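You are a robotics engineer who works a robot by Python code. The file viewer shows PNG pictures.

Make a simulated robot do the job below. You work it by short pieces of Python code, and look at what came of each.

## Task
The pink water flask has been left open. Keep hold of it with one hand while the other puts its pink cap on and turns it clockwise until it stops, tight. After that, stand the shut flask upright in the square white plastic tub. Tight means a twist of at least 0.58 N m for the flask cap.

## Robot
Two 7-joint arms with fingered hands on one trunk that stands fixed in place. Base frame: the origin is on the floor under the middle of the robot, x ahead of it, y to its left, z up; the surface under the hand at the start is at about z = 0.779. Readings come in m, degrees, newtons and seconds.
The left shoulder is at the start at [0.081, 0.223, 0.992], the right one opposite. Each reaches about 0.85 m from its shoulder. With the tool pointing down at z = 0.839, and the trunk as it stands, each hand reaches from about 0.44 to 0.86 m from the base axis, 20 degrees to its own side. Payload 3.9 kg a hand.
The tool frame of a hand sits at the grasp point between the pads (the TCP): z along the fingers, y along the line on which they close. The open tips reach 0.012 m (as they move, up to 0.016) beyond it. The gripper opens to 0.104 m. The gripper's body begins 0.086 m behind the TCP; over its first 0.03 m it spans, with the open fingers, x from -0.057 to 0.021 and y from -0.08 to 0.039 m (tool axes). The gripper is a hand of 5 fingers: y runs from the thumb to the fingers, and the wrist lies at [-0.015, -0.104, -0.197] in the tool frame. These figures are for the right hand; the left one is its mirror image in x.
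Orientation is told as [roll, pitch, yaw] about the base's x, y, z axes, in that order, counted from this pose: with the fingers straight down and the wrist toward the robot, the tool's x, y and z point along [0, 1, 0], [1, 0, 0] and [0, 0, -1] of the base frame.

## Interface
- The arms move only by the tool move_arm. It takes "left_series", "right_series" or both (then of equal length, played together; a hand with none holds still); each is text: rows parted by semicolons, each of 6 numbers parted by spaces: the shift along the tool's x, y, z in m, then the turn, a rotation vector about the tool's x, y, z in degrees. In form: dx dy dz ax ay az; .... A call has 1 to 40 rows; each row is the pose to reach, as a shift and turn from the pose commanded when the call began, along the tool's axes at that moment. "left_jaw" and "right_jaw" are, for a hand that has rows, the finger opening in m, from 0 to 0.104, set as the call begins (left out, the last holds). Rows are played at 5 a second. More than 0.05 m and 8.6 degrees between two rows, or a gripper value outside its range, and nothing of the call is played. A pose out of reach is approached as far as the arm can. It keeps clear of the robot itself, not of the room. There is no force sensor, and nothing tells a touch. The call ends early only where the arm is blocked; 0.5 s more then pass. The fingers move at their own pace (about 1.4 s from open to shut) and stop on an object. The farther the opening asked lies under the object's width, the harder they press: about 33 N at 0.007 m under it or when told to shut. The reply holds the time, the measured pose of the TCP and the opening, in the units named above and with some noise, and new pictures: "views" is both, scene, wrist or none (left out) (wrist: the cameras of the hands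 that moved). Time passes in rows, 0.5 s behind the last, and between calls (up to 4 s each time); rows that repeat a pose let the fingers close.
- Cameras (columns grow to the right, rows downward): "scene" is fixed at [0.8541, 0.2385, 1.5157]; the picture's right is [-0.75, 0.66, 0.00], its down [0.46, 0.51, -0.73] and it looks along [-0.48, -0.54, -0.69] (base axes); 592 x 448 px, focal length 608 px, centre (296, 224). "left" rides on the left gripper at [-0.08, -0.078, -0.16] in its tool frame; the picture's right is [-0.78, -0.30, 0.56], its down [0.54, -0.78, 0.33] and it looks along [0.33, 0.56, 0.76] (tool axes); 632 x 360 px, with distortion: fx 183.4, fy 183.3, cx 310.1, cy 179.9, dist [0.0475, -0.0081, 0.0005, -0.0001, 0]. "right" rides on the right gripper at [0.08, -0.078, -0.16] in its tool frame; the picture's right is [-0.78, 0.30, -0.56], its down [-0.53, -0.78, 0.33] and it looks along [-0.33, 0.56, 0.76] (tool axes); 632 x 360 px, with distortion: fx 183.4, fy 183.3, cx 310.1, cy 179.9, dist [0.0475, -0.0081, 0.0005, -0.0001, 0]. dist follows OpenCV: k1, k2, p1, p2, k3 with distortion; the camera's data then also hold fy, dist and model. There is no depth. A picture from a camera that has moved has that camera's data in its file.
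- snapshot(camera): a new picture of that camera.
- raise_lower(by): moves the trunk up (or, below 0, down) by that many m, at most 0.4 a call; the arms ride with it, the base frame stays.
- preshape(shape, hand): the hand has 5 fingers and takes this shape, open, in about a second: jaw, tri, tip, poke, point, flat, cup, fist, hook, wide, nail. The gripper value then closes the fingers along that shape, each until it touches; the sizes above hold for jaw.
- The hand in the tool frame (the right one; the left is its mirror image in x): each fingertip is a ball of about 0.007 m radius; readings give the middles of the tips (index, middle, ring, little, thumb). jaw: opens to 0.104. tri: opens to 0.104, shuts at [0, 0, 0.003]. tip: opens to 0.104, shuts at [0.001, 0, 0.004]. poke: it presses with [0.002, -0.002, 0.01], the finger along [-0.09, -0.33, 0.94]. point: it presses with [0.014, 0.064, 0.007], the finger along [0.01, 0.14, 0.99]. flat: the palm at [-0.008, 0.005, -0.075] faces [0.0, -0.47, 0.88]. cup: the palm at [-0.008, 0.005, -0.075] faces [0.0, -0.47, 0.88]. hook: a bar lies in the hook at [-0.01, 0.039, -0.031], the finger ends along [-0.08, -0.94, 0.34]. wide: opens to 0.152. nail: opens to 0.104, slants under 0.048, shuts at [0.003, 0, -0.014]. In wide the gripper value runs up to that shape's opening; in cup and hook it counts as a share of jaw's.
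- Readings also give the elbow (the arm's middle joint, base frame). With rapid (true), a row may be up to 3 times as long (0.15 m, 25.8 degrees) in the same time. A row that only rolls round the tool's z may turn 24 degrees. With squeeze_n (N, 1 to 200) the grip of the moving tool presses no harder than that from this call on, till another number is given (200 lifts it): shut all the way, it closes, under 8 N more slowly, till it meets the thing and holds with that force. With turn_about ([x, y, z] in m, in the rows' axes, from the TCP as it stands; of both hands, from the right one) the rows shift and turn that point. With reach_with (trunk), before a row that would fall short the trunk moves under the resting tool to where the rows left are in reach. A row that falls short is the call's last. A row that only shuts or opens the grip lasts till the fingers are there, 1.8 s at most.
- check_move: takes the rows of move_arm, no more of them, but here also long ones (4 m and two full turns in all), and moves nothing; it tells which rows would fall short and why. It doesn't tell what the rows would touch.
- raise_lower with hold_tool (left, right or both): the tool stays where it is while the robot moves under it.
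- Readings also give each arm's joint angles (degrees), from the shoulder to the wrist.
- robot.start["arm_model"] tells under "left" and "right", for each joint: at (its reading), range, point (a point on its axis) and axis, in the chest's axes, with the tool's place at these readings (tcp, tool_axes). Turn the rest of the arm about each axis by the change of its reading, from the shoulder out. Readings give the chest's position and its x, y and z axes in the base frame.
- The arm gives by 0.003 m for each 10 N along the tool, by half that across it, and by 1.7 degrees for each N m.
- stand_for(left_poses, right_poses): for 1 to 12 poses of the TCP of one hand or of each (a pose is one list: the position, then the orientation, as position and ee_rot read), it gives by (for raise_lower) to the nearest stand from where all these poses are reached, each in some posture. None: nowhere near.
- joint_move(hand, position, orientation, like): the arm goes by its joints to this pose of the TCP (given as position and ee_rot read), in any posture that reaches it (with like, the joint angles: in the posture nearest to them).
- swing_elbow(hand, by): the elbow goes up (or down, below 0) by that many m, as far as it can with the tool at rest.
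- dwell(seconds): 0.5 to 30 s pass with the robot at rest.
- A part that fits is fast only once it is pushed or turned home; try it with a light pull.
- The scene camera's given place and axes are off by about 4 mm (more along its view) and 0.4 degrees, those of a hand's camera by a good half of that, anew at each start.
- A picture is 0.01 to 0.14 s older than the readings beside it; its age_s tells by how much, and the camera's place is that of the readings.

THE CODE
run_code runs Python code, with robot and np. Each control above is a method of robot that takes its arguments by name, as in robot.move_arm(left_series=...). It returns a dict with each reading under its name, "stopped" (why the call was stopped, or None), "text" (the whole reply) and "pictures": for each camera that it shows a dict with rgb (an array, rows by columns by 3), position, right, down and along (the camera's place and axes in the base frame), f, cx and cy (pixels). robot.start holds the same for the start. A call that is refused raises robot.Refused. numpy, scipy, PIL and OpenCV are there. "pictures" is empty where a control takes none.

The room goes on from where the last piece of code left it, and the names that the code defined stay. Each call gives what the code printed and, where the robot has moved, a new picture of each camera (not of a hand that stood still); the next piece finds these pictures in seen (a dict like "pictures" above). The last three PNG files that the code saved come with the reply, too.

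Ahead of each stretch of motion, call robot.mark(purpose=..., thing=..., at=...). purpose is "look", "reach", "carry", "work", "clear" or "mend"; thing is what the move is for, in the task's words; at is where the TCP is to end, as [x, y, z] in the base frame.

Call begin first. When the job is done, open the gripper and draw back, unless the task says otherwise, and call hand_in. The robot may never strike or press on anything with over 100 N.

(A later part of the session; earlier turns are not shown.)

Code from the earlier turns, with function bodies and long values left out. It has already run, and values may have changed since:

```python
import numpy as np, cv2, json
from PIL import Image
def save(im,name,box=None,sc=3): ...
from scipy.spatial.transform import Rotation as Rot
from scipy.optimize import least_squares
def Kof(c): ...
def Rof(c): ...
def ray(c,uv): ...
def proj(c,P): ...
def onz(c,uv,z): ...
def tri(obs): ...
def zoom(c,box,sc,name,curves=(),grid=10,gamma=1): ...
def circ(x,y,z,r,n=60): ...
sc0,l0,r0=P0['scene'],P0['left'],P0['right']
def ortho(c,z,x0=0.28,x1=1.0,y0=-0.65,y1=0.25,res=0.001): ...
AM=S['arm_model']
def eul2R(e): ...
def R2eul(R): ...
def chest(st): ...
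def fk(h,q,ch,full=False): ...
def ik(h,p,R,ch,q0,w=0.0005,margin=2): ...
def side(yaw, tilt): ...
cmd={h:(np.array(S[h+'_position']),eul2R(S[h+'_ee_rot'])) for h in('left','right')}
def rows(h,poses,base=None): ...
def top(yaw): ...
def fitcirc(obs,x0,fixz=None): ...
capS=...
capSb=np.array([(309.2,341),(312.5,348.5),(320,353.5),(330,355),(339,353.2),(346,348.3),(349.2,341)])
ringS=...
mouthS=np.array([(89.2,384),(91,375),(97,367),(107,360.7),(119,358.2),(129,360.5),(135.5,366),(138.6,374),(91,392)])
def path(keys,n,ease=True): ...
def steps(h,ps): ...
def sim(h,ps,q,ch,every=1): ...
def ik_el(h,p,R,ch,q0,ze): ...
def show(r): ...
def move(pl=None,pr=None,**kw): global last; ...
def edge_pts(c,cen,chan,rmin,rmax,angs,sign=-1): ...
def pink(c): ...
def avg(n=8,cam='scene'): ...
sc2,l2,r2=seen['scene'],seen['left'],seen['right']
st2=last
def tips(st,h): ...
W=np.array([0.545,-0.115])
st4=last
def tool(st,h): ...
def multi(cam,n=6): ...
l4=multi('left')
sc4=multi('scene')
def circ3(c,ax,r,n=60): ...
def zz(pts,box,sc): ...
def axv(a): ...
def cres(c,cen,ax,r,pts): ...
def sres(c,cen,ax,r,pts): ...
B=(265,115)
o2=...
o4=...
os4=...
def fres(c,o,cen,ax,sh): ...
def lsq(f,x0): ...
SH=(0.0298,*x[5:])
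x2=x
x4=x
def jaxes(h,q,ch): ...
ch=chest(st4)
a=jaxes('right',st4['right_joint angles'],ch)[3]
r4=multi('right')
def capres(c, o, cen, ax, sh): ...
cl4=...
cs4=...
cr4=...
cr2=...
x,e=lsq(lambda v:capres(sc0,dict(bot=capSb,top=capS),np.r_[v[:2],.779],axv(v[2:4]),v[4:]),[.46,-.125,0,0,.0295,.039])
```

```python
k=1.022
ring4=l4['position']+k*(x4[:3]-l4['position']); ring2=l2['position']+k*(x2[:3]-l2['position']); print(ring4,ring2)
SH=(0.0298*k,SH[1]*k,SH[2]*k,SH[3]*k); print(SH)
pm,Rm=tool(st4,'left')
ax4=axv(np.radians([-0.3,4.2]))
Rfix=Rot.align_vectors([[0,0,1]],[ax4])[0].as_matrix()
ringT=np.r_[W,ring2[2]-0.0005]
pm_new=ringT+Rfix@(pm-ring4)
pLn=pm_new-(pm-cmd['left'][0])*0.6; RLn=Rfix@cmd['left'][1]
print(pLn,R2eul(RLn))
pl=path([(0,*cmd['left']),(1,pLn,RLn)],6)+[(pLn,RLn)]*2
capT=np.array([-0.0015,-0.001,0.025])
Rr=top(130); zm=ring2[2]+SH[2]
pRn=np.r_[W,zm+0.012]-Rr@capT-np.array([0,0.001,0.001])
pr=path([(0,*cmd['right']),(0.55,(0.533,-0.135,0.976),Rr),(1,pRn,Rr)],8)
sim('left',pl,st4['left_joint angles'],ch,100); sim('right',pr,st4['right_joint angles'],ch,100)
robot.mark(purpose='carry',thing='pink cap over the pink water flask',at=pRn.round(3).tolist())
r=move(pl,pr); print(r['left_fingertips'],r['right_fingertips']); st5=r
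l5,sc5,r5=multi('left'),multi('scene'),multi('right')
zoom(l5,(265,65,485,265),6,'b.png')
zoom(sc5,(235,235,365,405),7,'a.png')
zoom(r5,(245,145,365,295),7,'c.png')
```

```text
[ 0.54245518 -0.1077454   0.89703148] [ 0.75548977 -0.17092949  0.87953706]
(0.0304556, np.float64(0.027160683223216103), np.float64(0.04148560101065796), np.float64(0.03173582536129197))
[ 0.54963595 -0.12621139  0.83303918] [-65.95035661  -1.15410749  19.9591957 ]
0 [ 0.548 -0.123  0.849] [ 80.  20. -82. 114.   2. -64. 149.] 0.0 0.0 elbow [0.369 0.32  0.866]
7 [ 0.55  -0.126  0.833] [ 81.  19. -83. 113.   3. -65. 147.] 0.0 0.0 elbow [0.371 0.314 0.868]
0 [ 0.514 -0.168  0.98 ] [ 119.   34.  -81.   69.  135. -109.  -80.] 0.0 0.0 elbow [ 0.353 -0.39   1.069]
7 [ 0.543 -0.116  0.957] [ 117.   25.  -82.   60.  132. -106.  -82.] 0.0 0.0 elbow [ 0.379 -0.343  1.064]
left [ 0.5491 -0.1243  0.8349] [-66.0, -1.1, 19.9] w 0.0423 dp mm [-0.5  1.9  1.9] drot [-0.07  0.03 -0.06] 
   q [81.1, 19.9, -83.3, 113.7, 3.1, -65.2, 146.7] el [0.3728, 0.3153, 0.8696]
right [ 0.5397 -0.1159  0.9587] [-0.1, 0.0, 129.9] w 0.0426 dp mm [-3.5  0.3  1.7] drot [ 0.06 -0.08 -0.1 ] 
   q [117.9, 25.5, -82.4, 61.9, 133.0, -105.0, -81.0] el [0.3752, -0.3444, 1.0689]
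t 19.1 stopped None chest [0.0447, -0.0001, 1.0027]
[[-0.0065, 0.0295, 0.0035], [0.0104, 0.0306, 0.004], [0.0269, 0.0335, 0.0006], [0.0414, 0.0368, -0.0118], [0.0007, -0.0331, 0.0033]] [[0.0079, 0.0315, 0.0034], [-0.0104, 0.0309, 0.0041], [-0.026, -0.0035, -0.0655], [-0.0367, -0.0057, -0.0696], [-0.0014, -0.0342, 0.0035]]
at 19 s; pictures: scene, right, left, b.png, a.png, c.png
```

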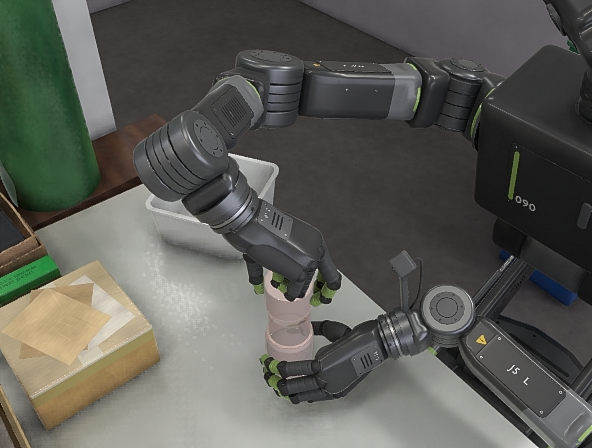

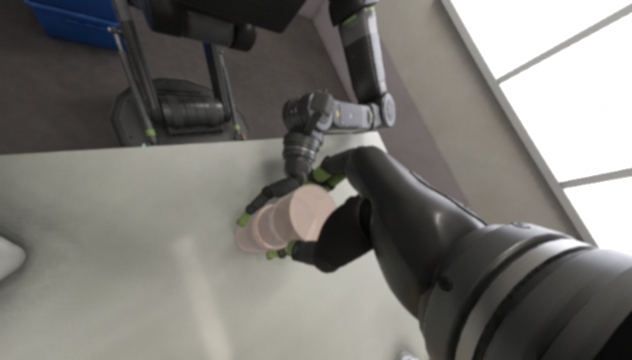

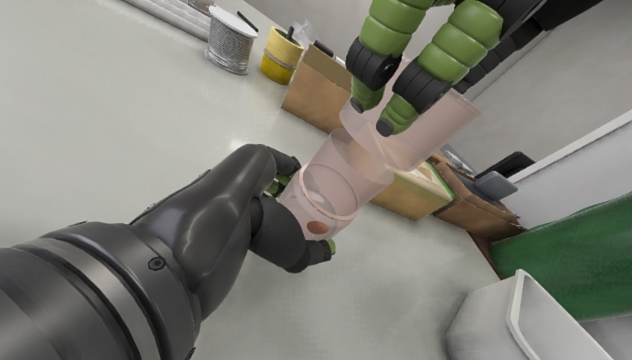

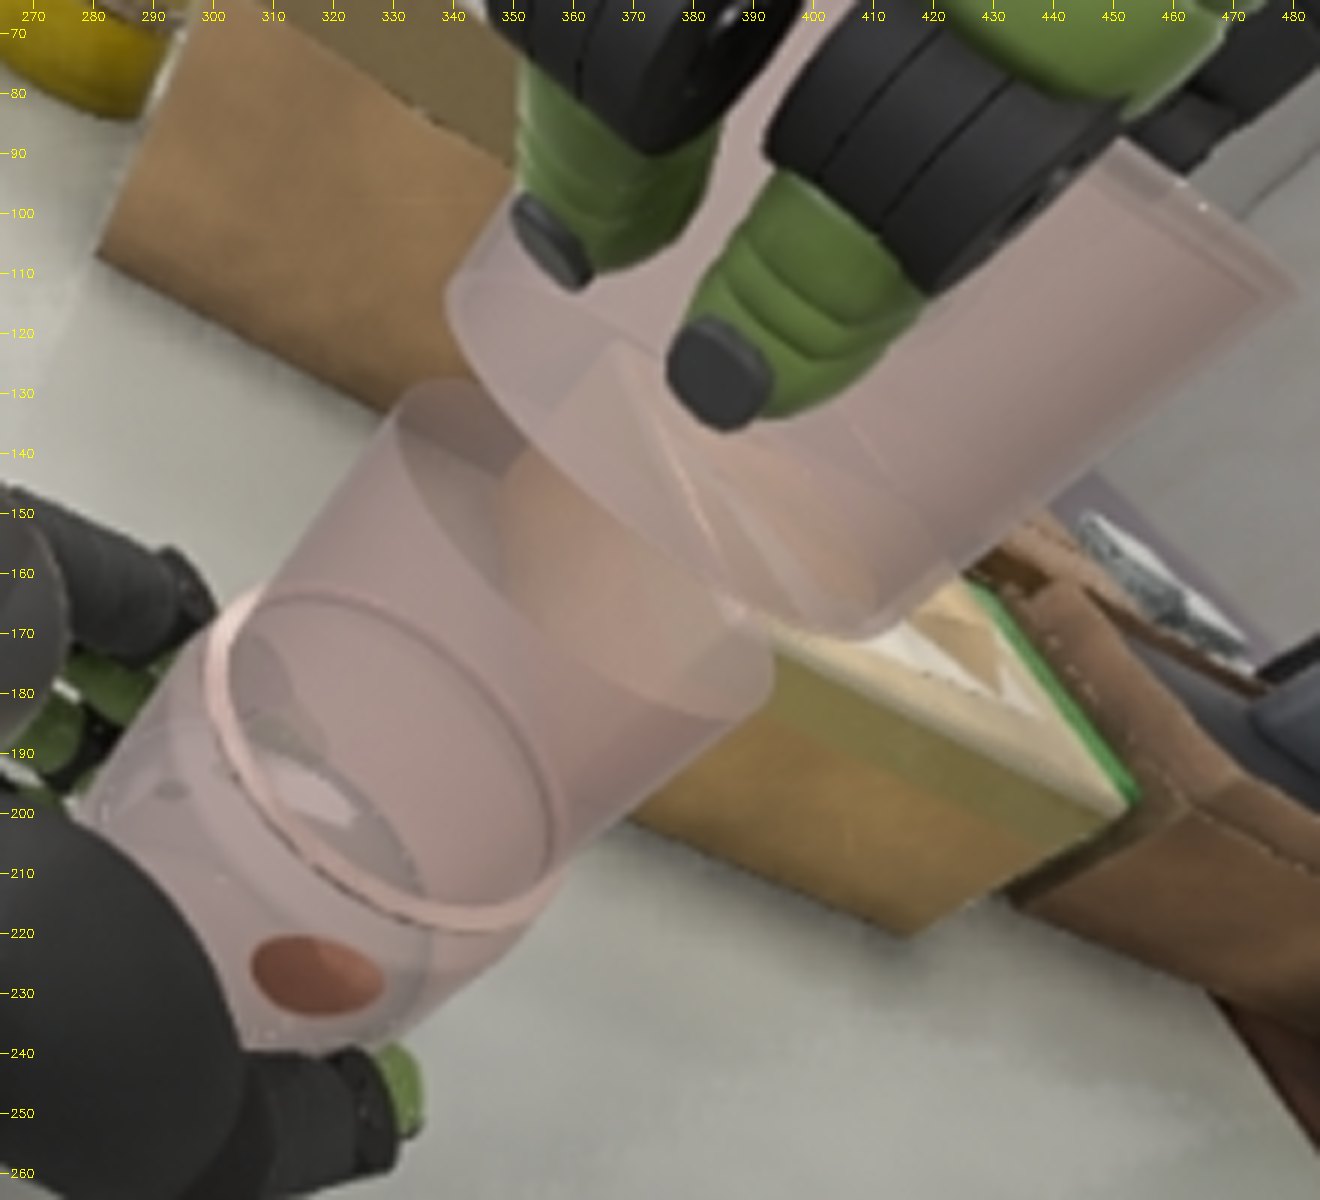

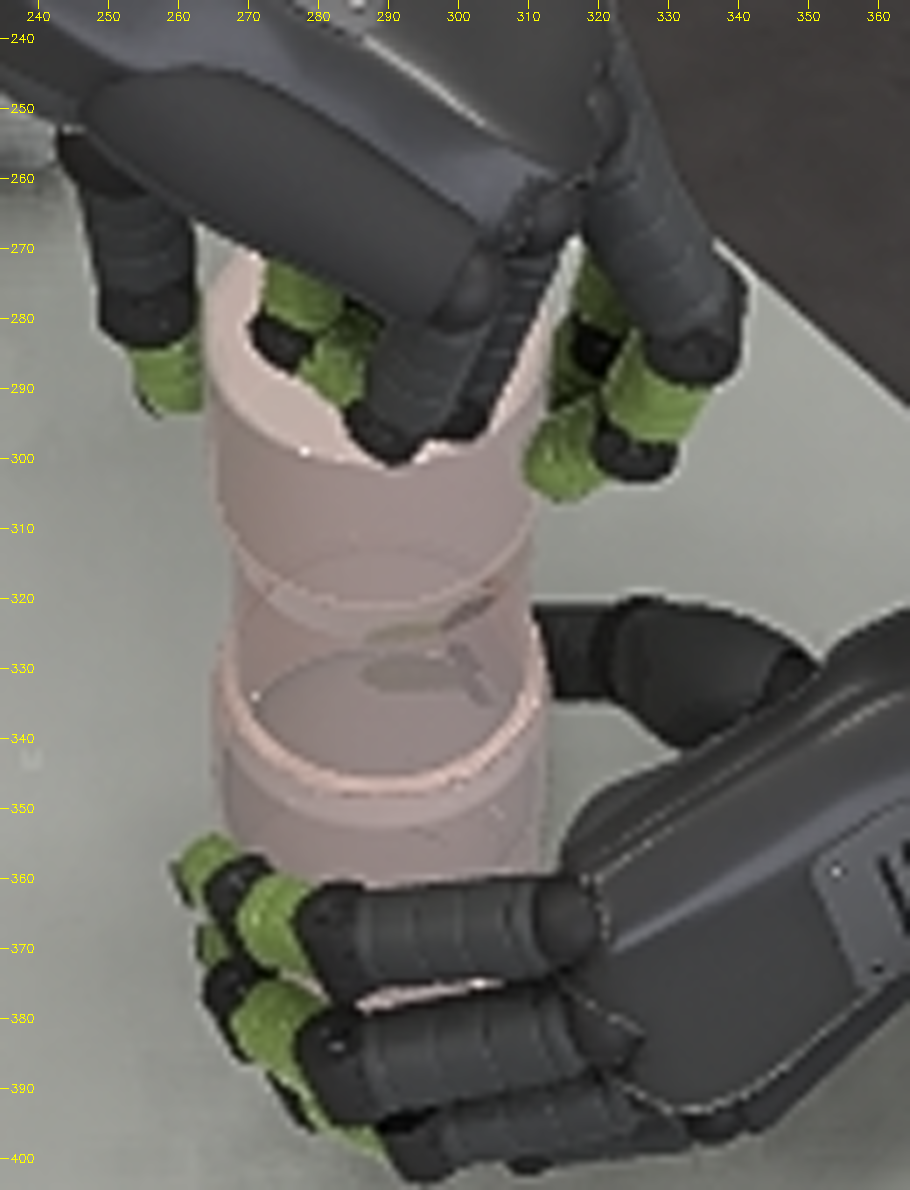

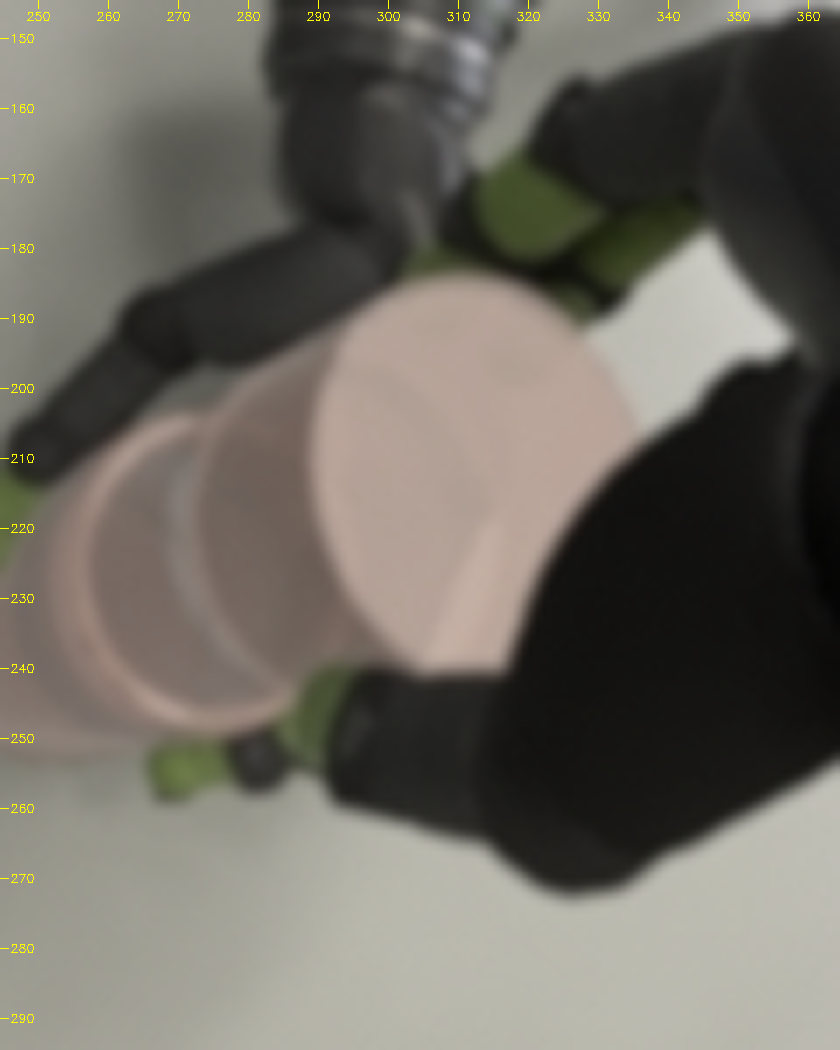

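```python
B=(265,65)
fl5=dict(mouth=zz([(396,420),(410,390),(440,378),(405,470),(445,535),(495,595),(600,675),(670,708),(730,717),(765,700),(774,670),(762,635)],B,6),
 ring=zz([(250,590),(220,617),(204,675),(217,740),(255,810),(320,872),(400,917),(470,931),(530,920),(560,890)],B,6),
 neck=zz([(280,570),(335,495),(385,425),(580,845),(660,785),(750,720)],B,6),body=zz([(85,800),(130,730),(170,670),(410,1030),(470,985)],B,6))
cl5=dict(bot=zz([(445,295),(458,345),(490,395),(545,455),(620,520),(700,585),(780,625),(840,640),(880,630)],B,6),
 top=zz([(1125,138),(1180,180),(1240,228),(1280,265)],B,6),side=zz([(470,245),(505,200),(920,598),(1050,497),(1180,393),(1280,312)],B,6))
B=(235,235)
fs5=dict(ring=zz([(215,675),(230,728),(285,775),(380,797),(460,782),(525,735),(547,680)],B,7),neck=zz([(234,600),(234,630),(534,590)],B,7),body=zz([(212,730),(220,810),(549,720),(545,810)],B,7),
 mouth=zz([(290,615),(340,636),(400,640)],B,7))
cs5=dict(bot=zz([(216,500),(240,555),(300,595),(375,609),(450,595),(505,562),(535,515)],B,7),top=zz([(203,335),(215,280),(245,252),(220,392),(265,436),(330,461),(470,445),(520,410)],B,7),side=zz([(208,420),(213,470),(550,350)],B,7))
B=(245,145)
cr5=dict(top=zz([(311,460),(322,380),(360,310),(420,275),(480,271),(540,295),(600,355),(637,420),(320,540),(360,620),(405,665)],B,7),bot=zz([(190,520),(205,440),(250,378),(200,590),(235,655),(278,695)],B,7))
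fr5=dict(ring=zz([(180,412),(120,440),(85,500),(76,570),(95,650),(145,710),(210,733),(260,722)],B,7))
def shifted(c,d): c=dict(c); c['position']=c['position']+d; return c
CS=(0.0295,0.040)
def joint(obs,x0,pri=0.003):
    def f(v):
        fa,ca=axv(v[3:5]),axv(v[8:10]); res=[]
        for i,(c,fo,co,w) in enumerate(obs):
            d=v[11+3*i:14+3*i]; cc=shifted(c,d)
            res+=list(w*np.array(fres(cc,fo,v[:3],fa,SH)+capres(cc,co,v[5:8],ca,(v[10],CS[1]))))
            res+=list(d/(0.0003 if i==0 else 0.008 if c['f']>500 else pri)*0.3)
        return res
    x,e=lsq(f,np.r_[x0,0.0295,np.zeros(3*len(obs))])
    fa,ca=axv(x[3:5]),axv(x[8:10]); m=x[:3]+fa*SH[2]
    t=(x[5:8]-m)@fa
    print('ring',x[:3].round(4),'tilt',np.degrees(x[3:5]).round(2),'mouth',m.round(4),'| cap rim',x[5:8].round(4),'tilt',np.degrees(x[8:10]).round(2),'r',x[10].round(4),'| off mm',((x[5:8]-m-t*fa)*1000).round(1),'gap',round(t*1000,1),'e',round(e,2),x[11:].round(4))
    return x
x0=[.545,-.115,.88,0,0,.542,-.115,.934,0,0]
x5=joint([(l5,fl5,cl5,1),(sc5,fs5,cs5,1),(r5,fr5,cr5,0.6)],x0)
joint([(l5,fl5,cl5,1),(sc5,fs5,cs5,1)],x0); joint([(l5,fl5,cl5,1)],x0)
p,R=tool(st5,'right'); print('cap in tool',(R.T@(x5[5:8]-p)).round(4))
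```

```text
ring [ 0.542  -0.1152  0.8802] tilt [-1.54 -0.38] mouth [ 0.5409 -0.1155  0.9217] | cap rim [ 0.5415 -0.1154  0.935 ] tilt [ 0.85 -0.71] r 0.0299 | off mm [1.  0.2 0. ] gap 13.3 e 0.37 [-0.      0.     -0.      0.0013  0.0126  0.0111 -0.0001 -0.0022  0.0032]
ring [ 0.542  -0.1153  0.8802] tilt [-1.53 -0.4 ] mouth [ 0.5409 -0.1155  0.9216] | cap rim [ 0.5414 -0.1154  0.935 ] tilt [ 0.9  -0.56] r 0.0298 | off mm [0.9 0.3 0. ] gap 13.3 e 0.35 [-0.     -0.     -0.      0.0009  0.0122  0.0104]
ring [ 0.5422 -0.1153  0.8801] tilt [-1.61 -0.33] mouth [ 0.541  -0.1156  0.9216] | cap rim [ 0.5408 -0.1147  0.9354] tilt [ 0.02 -0.82] r 0.0295 | off mm [0.1 1.  0. ] gap 13.8 e 0.27 [0. 0. 0.]
cap in tool [-0.0017 -0.0008  0.0237]
at 19 s; pictures: none, as the robot has not moved
```

```python
pR,Rr=cmd['right']
Rt=Rot.from_rotvec([0,np.radians(-0.7),0]).as_matrix()
rim=pR+Rr@np.array([-0.0017,-0.0008,0.0237])
rim1=rim+np.array([-0.0005,-0.0004,-0.0215])
Rr1=Rt@Rr; capT=np.array([-0.0017,-0.0008,0.0237])
p1=rim1-Rr1@capT
robot.mark(purpose='carry',thing='pink cap onto the pink water flask',at=[0.541,-0.116,0.915])
pl=path([(0,*cmd['left']),(1,cmd['left'][0]+[0,0,-0.001],cmd['left'][1])],7)
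r=move(pl,path([(0,pR,Rr),(1,p1,Rr1)],7)); print(r['left_fingertips'],r['right_fingertips']); st6=r
l6,sc6=multi('left',4),multi('scene',4)
def model(x,dz=0,dcap=np.zeros(3),n=80):
    fa,ca=axv(x[3:5]),axv(x[8:10])
    return [(circ3(x[:3],fa,SH[0],n),(255,0,0)),(circ3(x[:3]+fa*SH[2],fa,SH[1],n),(0,255,0)),(circ3(x[5:8]+dcap,ca,0.0296,n),(0,0,255)),(circ3(x[5:8]+dcap+ca*.04,ca,0.0293,n),(0,0,255))]
d=tool(st6,'right')[0]-tool(st5,'right')[0]
zoom(l6,(265,65,485,265),6,'b.png',model(x5,dcap=d))
zoom(sc6,(235,235,365,405),7,'a.png')
```

```text
left [ 0.5487 -0.1243  0.8344] [-66.0, -1.1, 19.9] w 0.0418 dp mm [-0.9  1.9  2.4] drot [-0.07  0.03 -0.06] 
   q [80.9, 19.8, -83.3, 113.5, 2.9, -65.0, 146.8] el [0.3713, 0.3149, 0.8672]
right [ 0.5409 -0.1147  0.9441] [-1.0, 0.1, 129.9] w 0.0426 dp mm [-1.5  1.9  8.6] drot [ 0.57 -0.13 -0.1 ] 
   q [116.0, 26.7, -81.9, 64.0, 131.7, -103.0, -81.6] el [0.3764, -0.3542, 1.0577]
t 20.9 stopped None chest [0.0437, 0.0003, 1.0018]
[[-0.0065, 0.0295, 0.0035], [0.0104, 0.0306, 0.004], [0.028, 0.034, 0.0001], [0.0419, 0.0356, -0.0128], [-0.0006, -0.033, 0.0035]] [[0.0079, 0.0315, 0.0034], [-0.0104, 0.0309, 0.0041], [-0.026, -0.0035, -0.0655], [-0.0367, -0.0057, -0.0696], [-0.0014, -0.0342, 0.0035]]
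at 21 s; pictures: scene, right, b.png, a.png
```

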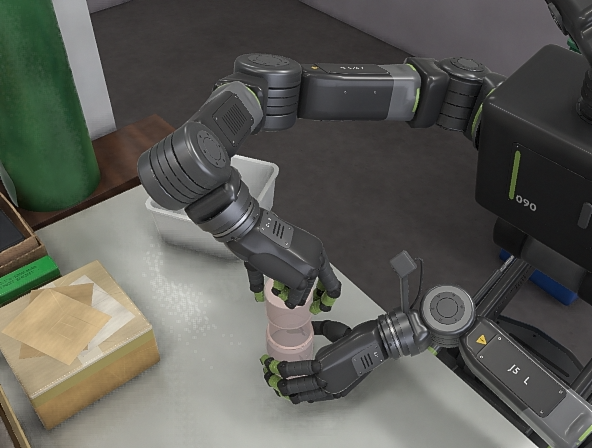

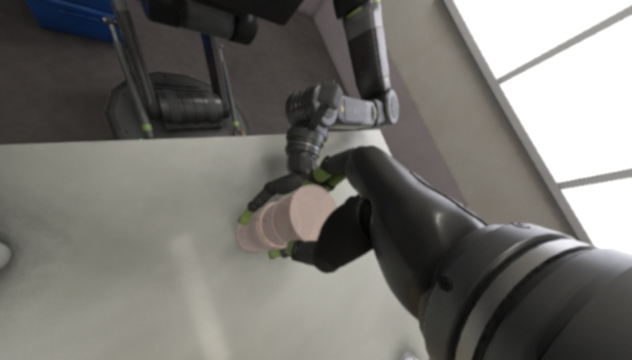

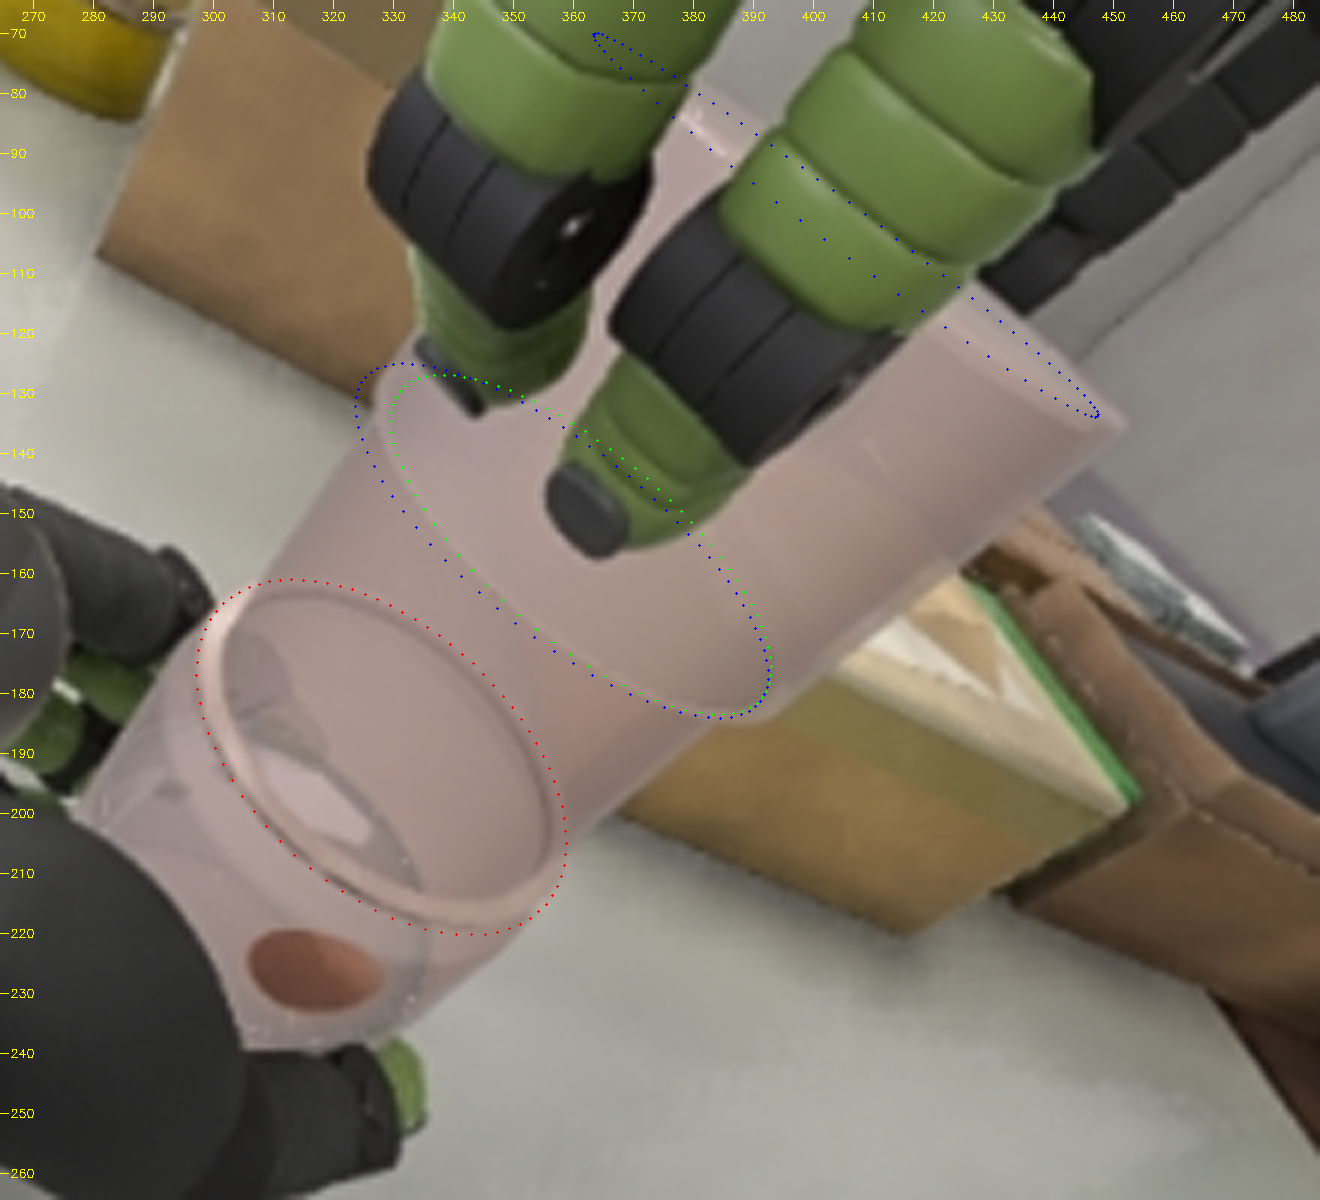

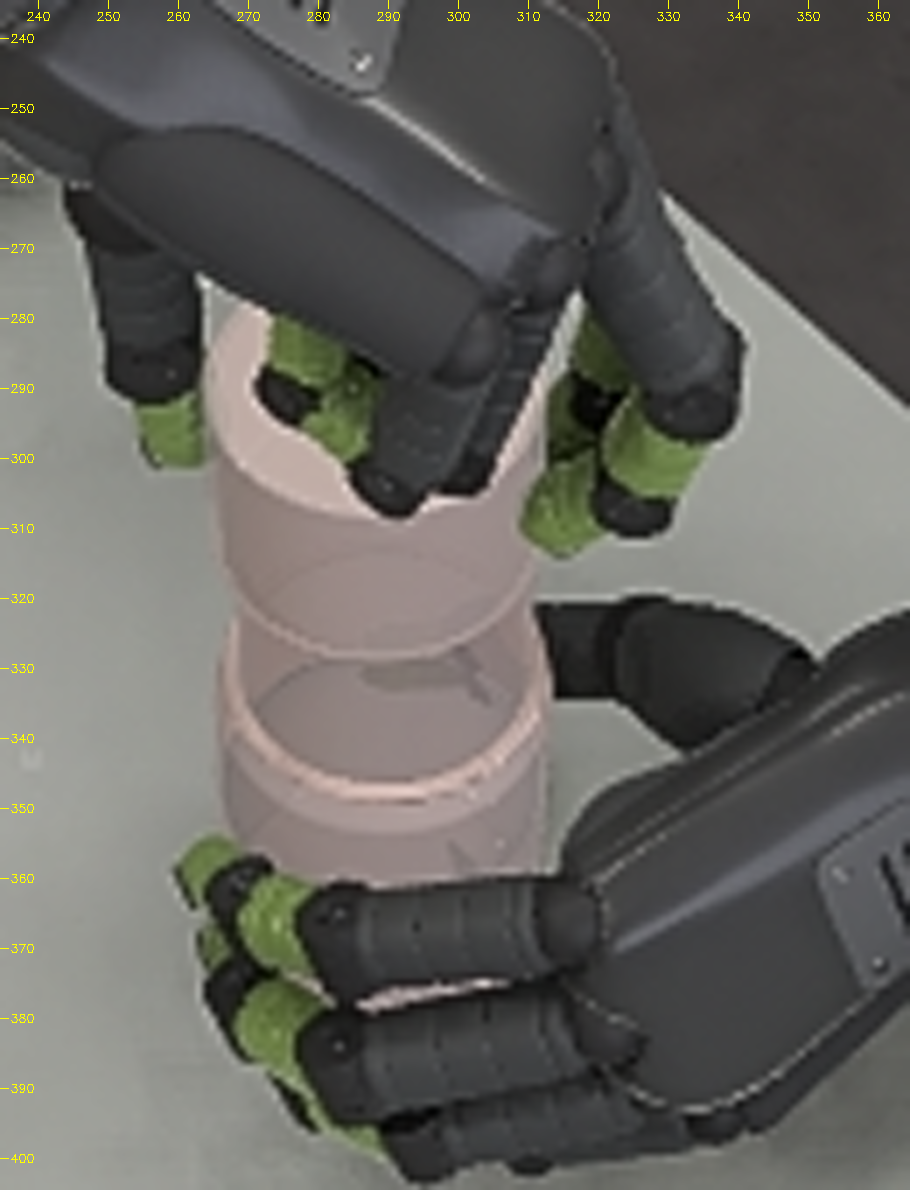

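```python
l6,sc6,r6=multi('left',10),multi('scene',10),multi('right',6)
def unwrap(c,cen,zr,half=0.04,res=0.0001):
    # vertical plane through cen, facing the camera; columns = lateral offset
    v=np.array(cen)-c['position']; v[2]=0; v/=np.linalg.norm(v); u=np.array([v[1],-v[0],0])
    s=np.arange(-half,half,res); z=np.arange(zr[1],zr[0],-res)
    Sg,Z=np.meshgrid(s,z); P=np.c_[cen[0]+Sg.ravel()*u[0],cen[1]+Sg.ravel()*u[1],Z.ravel()]
    Q=(P-c['position'])@Rof(c).T; xn=Q[:,0]/Q[:,2]; yn=Q[:,1]/Q[:,2]; r2=xn*xn+yn*yn
    d=c.get('dist',np.zeros(5)); k=1+d[0]*r2+d[1]*r2*r2
    xd=xn*k+2*d[2]*xn*yn+d[3]*(r2+2*xn*xn); yd=yn*k+d[2]*(r2+2*yn*yn)+2*d[3]*xn*yn
    im=cv2.remap(c['rgb'],(c['f']*xd+c['cx']).reshape(Z.shape).astype('f'),(c.get('fy',c['f'])*yd+c['cy']).reshape(Z.shape).astype('f'),cv2.INTER_CUBIC)
    return im,s,z,u
def ticks(im,s,z):
    im=im.copy()
    for x in np.arange(-0.035,0.036,0.005):
        i=int(np.argmin(abs(s-x))); cv2.line(im,(i,0),(i,10),(255,255,0),1); cv2.putText(im,'%d'%round(x*1000),(i-10,24),0,.4,(255,255,0),1)
    for h in np.arange(np.ceil(z[-1]*100)/100,z[0],0.01):
        i=int(np.argmin(abs(z-h))); cv2.line(im,(0,i),(10,i),(255,255,0),1); cv2.putText(im,'%.2f'%h,(12,i+4),0,.4,(255,255,0),1)
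    return im
cen=np.array([0.5409,-0.1155,0.92])
im,s,z,u=unwrap(l6,cen,(0.855,0.975)); print(u); Image.fromarray(ticks(im,s,z)).save('a.png')
im,s,z,u=unwrap(shifted(sc6,x5[14:17]),cen,(0.83,0.99)); print(u); Image.fromarray(ticks(im,s,z)).save('b.png')
im,s,z,u=unwrap(l5,cen,(0.855,0.975)); Image.fromarray(ticks(im,s,z)).save('c.png')
```

```text
[-0.54357741 -0.83935904  0.        ]
[-0.75895852  0.65113898  0.        ]
at 21 s; pictures: a.png, b.png, c.png
```

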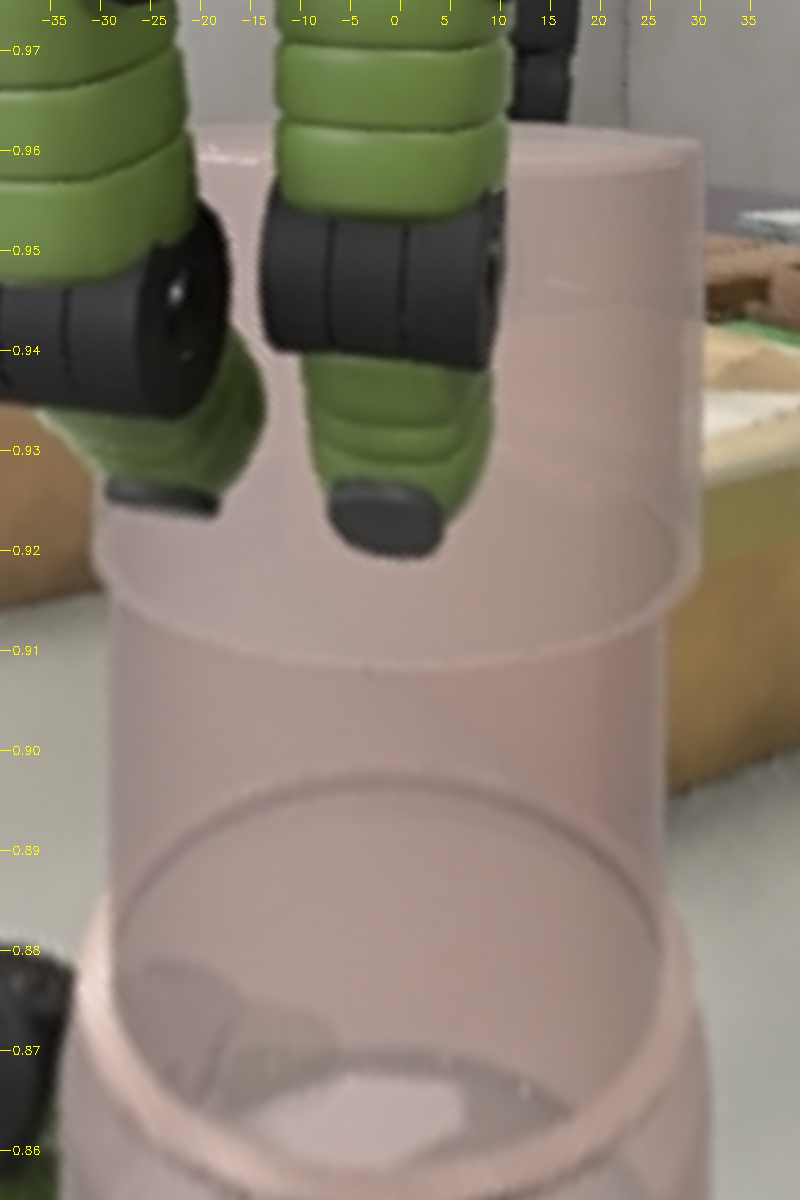

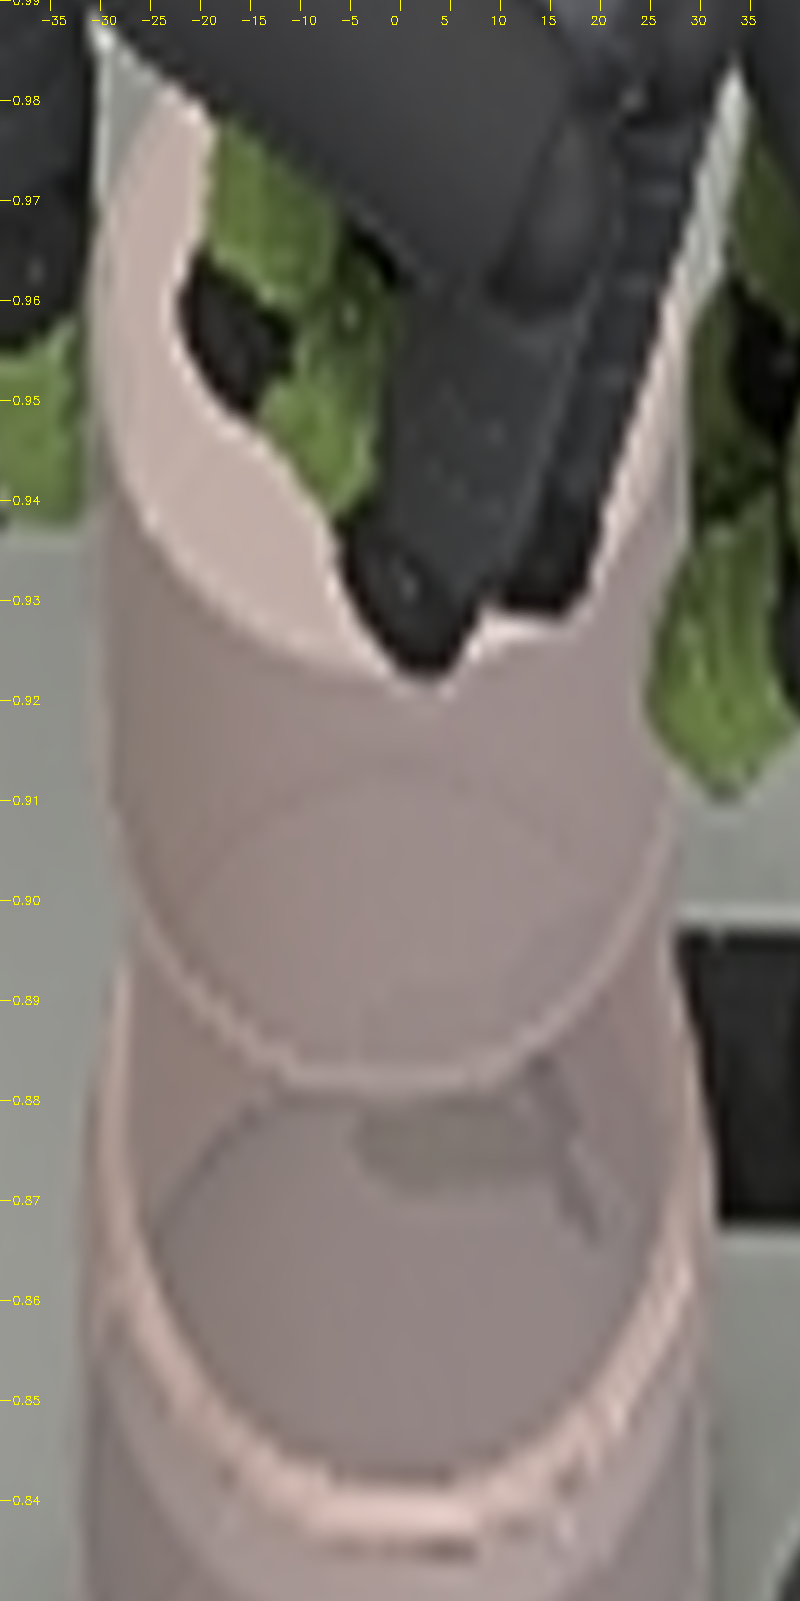

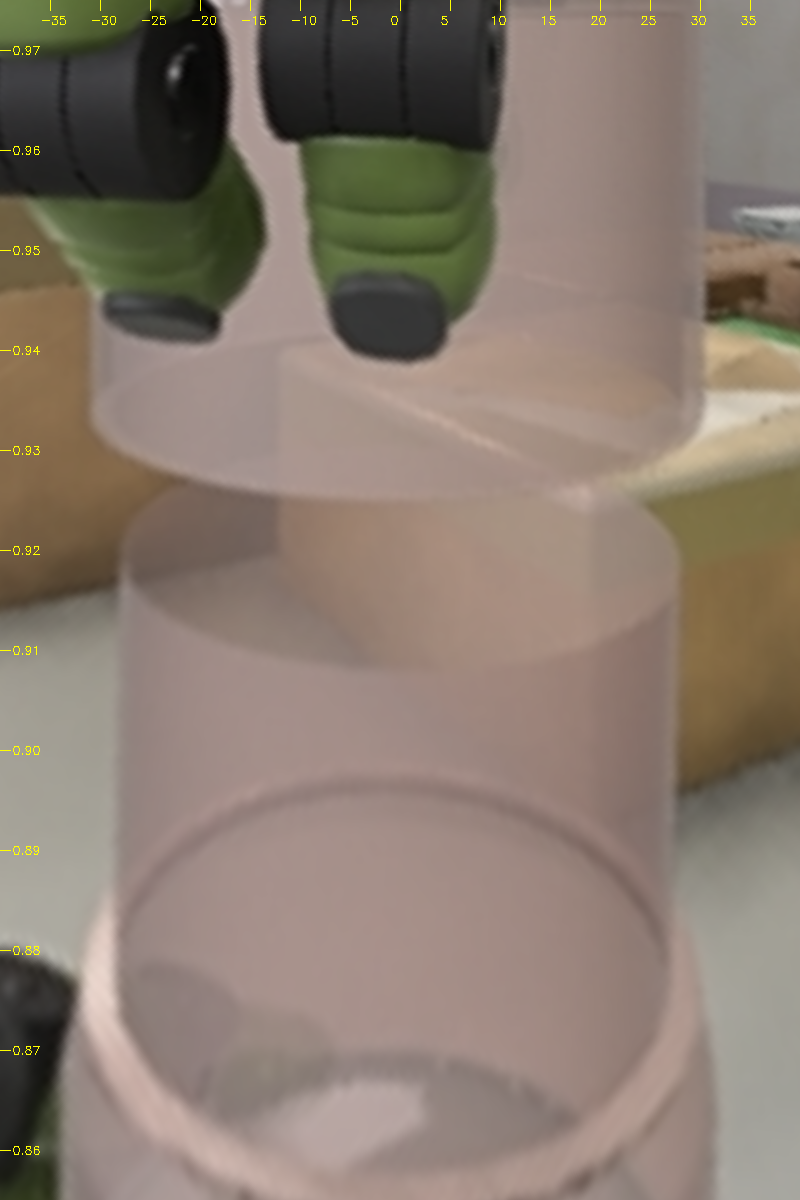

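```python
pR,Rr=cmd['right']
robot.mark(purpose='carry',thing='pink cap onto the pink water flask',at=[0.541,-0.115,0.915])
r=move(None,[(pR+[0,0,0.004],Rr),(pR+[-0.0002,0.0005,0.0062],Rr),(pR+[-0.0005,0.0013,0.0062],Rr),(pR+[-0.0005,0.0013,0.0058],Rr)]); st7=r
def look(tag=''):
    global lc,scc
    lc,scc=multi('left',8),multi('scene',8)
    a,s,z,u=unwrap(lc,cen,(0.85,0.97)); a=ticks(a,s,z)
    b,s,z,u=unwrap(shifted(scc,x5[14:17]),cen,(0.84,0.96)); b=ticks(b,s,z)
    n=min(len(a),len(b)); Image.fromarray(np.hstack([a[:n],b[:n]])).save('a%s.png'%tag)
look()
```

```text
left [ 0.549  -0.1262  0.8328] [-65.9, -1.1, 19.8] w 0.0418 dp mm [-0.6  0.   0.8] drot [ 0.03  0.07 -0.16] 
   q [81.0, 19.7, -83.3, 113.6, 3.0, -65.2, 146.7] el [0.3719, 0.3145, 0.8691]
right [ 0.5408 -0.1144  0.944 ] [-0.7, 0.4, 129.9] w 0.0426 dp mm [-1.1  0.9  2.7] drot [ 0.14 -0.09 -0.1 ] 
   q [116.2, 26.6, -81.9, 64.3, 131.5, -103.2, -81.1] el [0.3757, -0.3528, 1.0588]
t 22.1 stopped None chest [0.0453, 0.0, 1.0008]
at 22 s; pictures: scene, a.png
```

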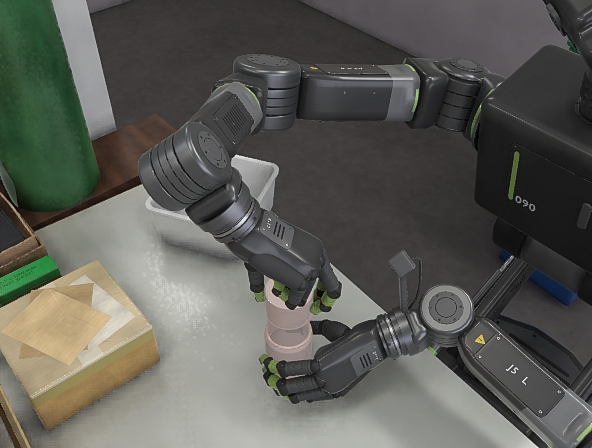

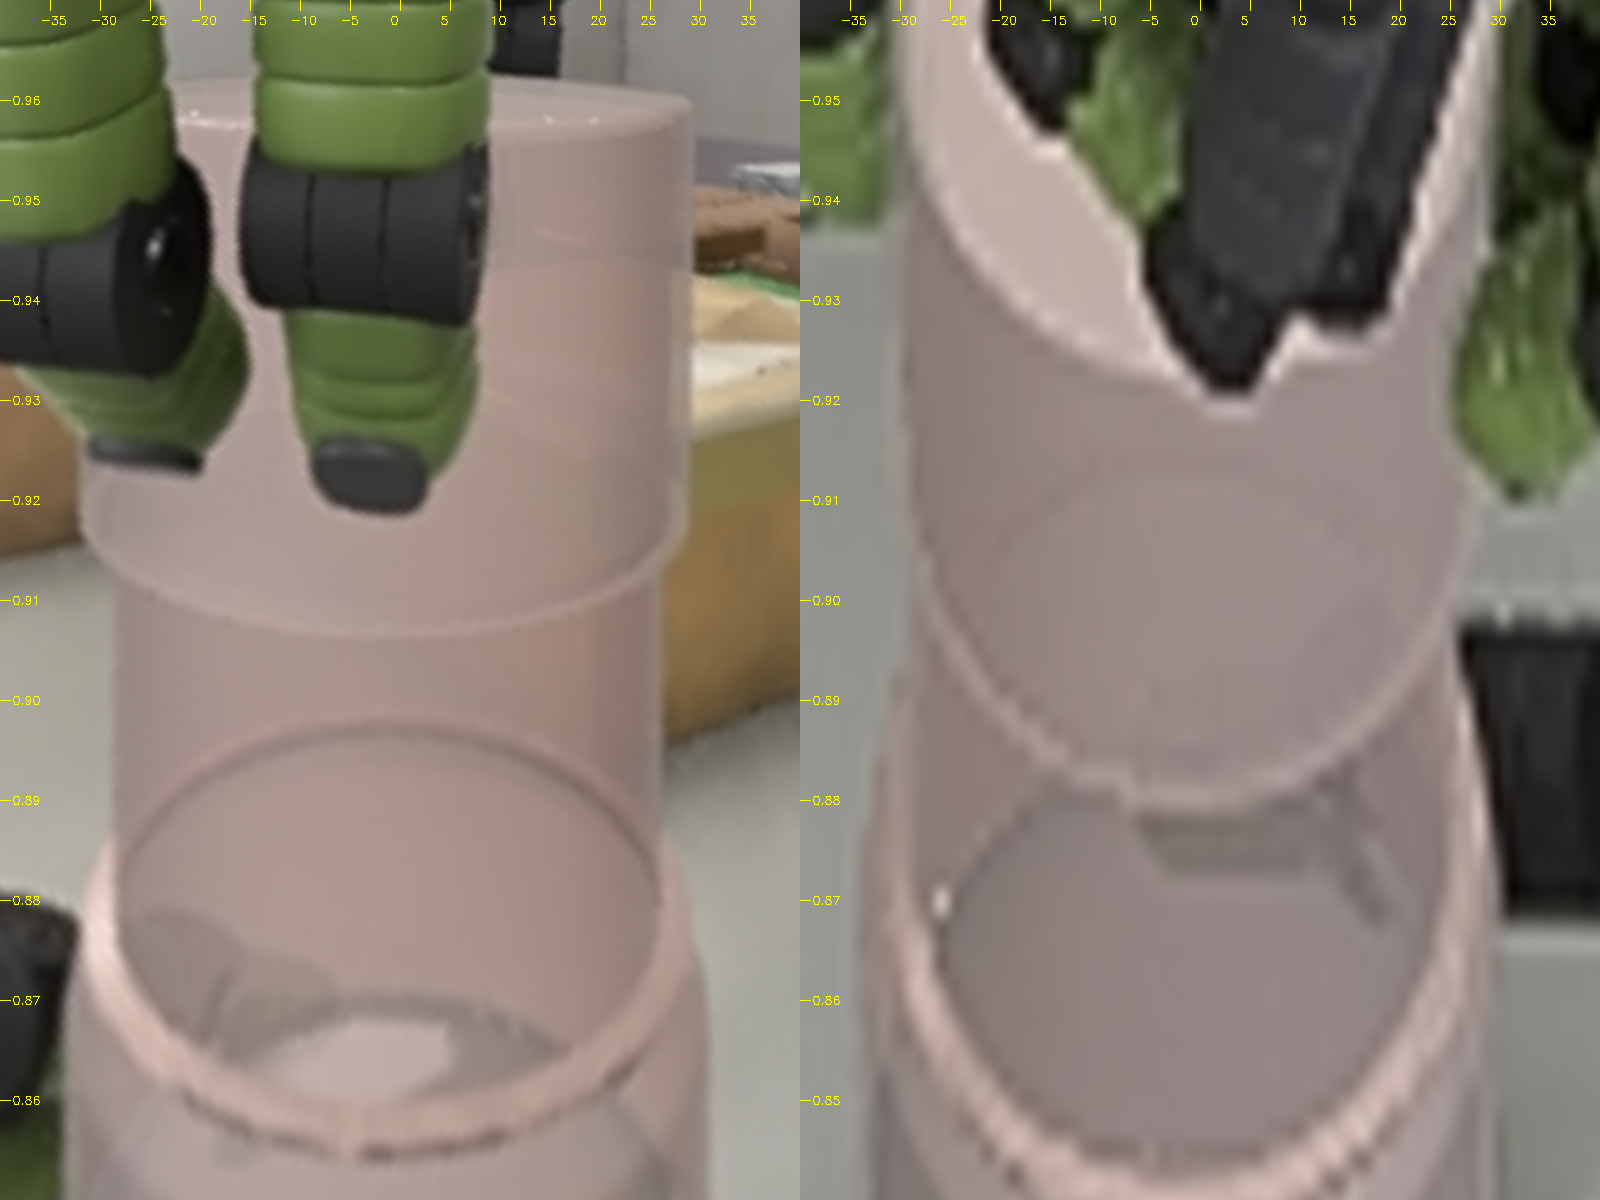

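```python
def down(dz,n):
    pR,Rr=cmd['right']; fa=axv(np.radians([-0.6,-0.2]))
    return move(None,path([(0,pR,Rr),(1,pR-fa*dz,Rr)],n,False))
r=down(0.008,4)
dz=r['right_position'][2]-cmd['right'][0][2]
while dz<0.0035 and r['right_position'][2]>0.908:
    r=down(0.009,3); dz=r['right_position'][2]-cmd['right'][0][2]
st8=r; look()
```

```text
left [ 0.5491 -0.1261  0.8329] [-65.9, -1.1, 19.9] w 0.0418 dp mm [-0.5  0.1  0.9] drot [ 0.03  0.07 -0.06] 
   q [80.9, 19.7, -83.3, 113.5, 2.9, -65.2, 146.7] el [0.3719, 0.3145, 0.8691]
right [ 0.5417 -0.114   0.9361] [-0.7, 0.4, 129.9] w 0.0426 dp mm [-0.3  1.3  2.8] drot [ 0.14 -0.09 -0.1 ] 
   q [115.3, 26.9, -81.8, 65.3, 131.0, -102.3, -81.1] el [0.3755, -0.353, 1.0496]
t 23.2 stopped None chest [0.0453, 0.0, 1.0009]
left [ 0.5491 -0.1263  0.8327] [-65.9, -1.1, 19.9] w 0.0418 dp mm [-0.5 -0.1  0.7] drot [ 0.03  0.07 -0.06] 
   q [80.7, 19.7, -83.4, 113.3, 2.7, -65.0, 146.8] el [0.3707, 0.3118, 0.8711]
right [ 0.5413 -0.114   0.9274] [-0.6, 0.4, 129.9] w 0.0425 dp mm [-0.8  1.2  3.1] drot [ 0.08 -0.02 -0.1 ] 
   q [114.9, 27.2, -83.4, 65.7, 131.3, -101.0, -82.2] el [0.3739, -0.3534, 1.0508]
t 24.2 stopped None chest [0.0446, -0.0002, 1.0035]
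left [ 0.549  -0.1262  0.8329] [-66.0, -1.1, 19.9] w 0.0418 dp mm [-0.6  0.   0.9] drot [-0.07  0.03 -0.06] 
   q [80.7, 19.7, -83.4, 113.3, 2.7, -65.0, 146.8] el [0.3707, 0.3118, 0.8711]
right [ 0.5398 -0.1139  0.9176] [-0.7, 0.4, 129.9] w 0.042 dp mm [-2.4  1.3  2.3] drot [ 0.14 -0.09 -0.1 ] 
   q [114.0, 27.7, -83.4, 66.7, 130.8, -100.2, -82.3] el [0.3764, -0.3586, 1.0472]
t 25.2 stopped None chest [0.0445, -0.0002, 1.0035]
left [ 0.5487 -0.1263  0.8329] [-65.9, -1.1, 19.9] w 0.0419 dp mm [-0.9 -0.1  0.9] drot [ 0.03  0.07 -0.06] 
   q [80.7, 19.7, -83.4, 113.3, 2.7, -65.0, 146.8] el [0.3707, 0.3118, 0.8711]
right [ 0.5412 -0.1148  0.9116] [-0.7, 0.5, 129.9] w 0.042 dp mm [-1.1  0.4  5.3] drot [ 0.07 -0.16 -0.1 ] 
   q [113.2, 28.0, -83.4, 67.3, 130.2, -99.6, -82.6] el [0.3737, -0.3584, 1.0432]
t 26.1 stopped None chest [0.0442, -0.0002, 1.0036]
at 26 s; pictures: scene, right, a.png
```

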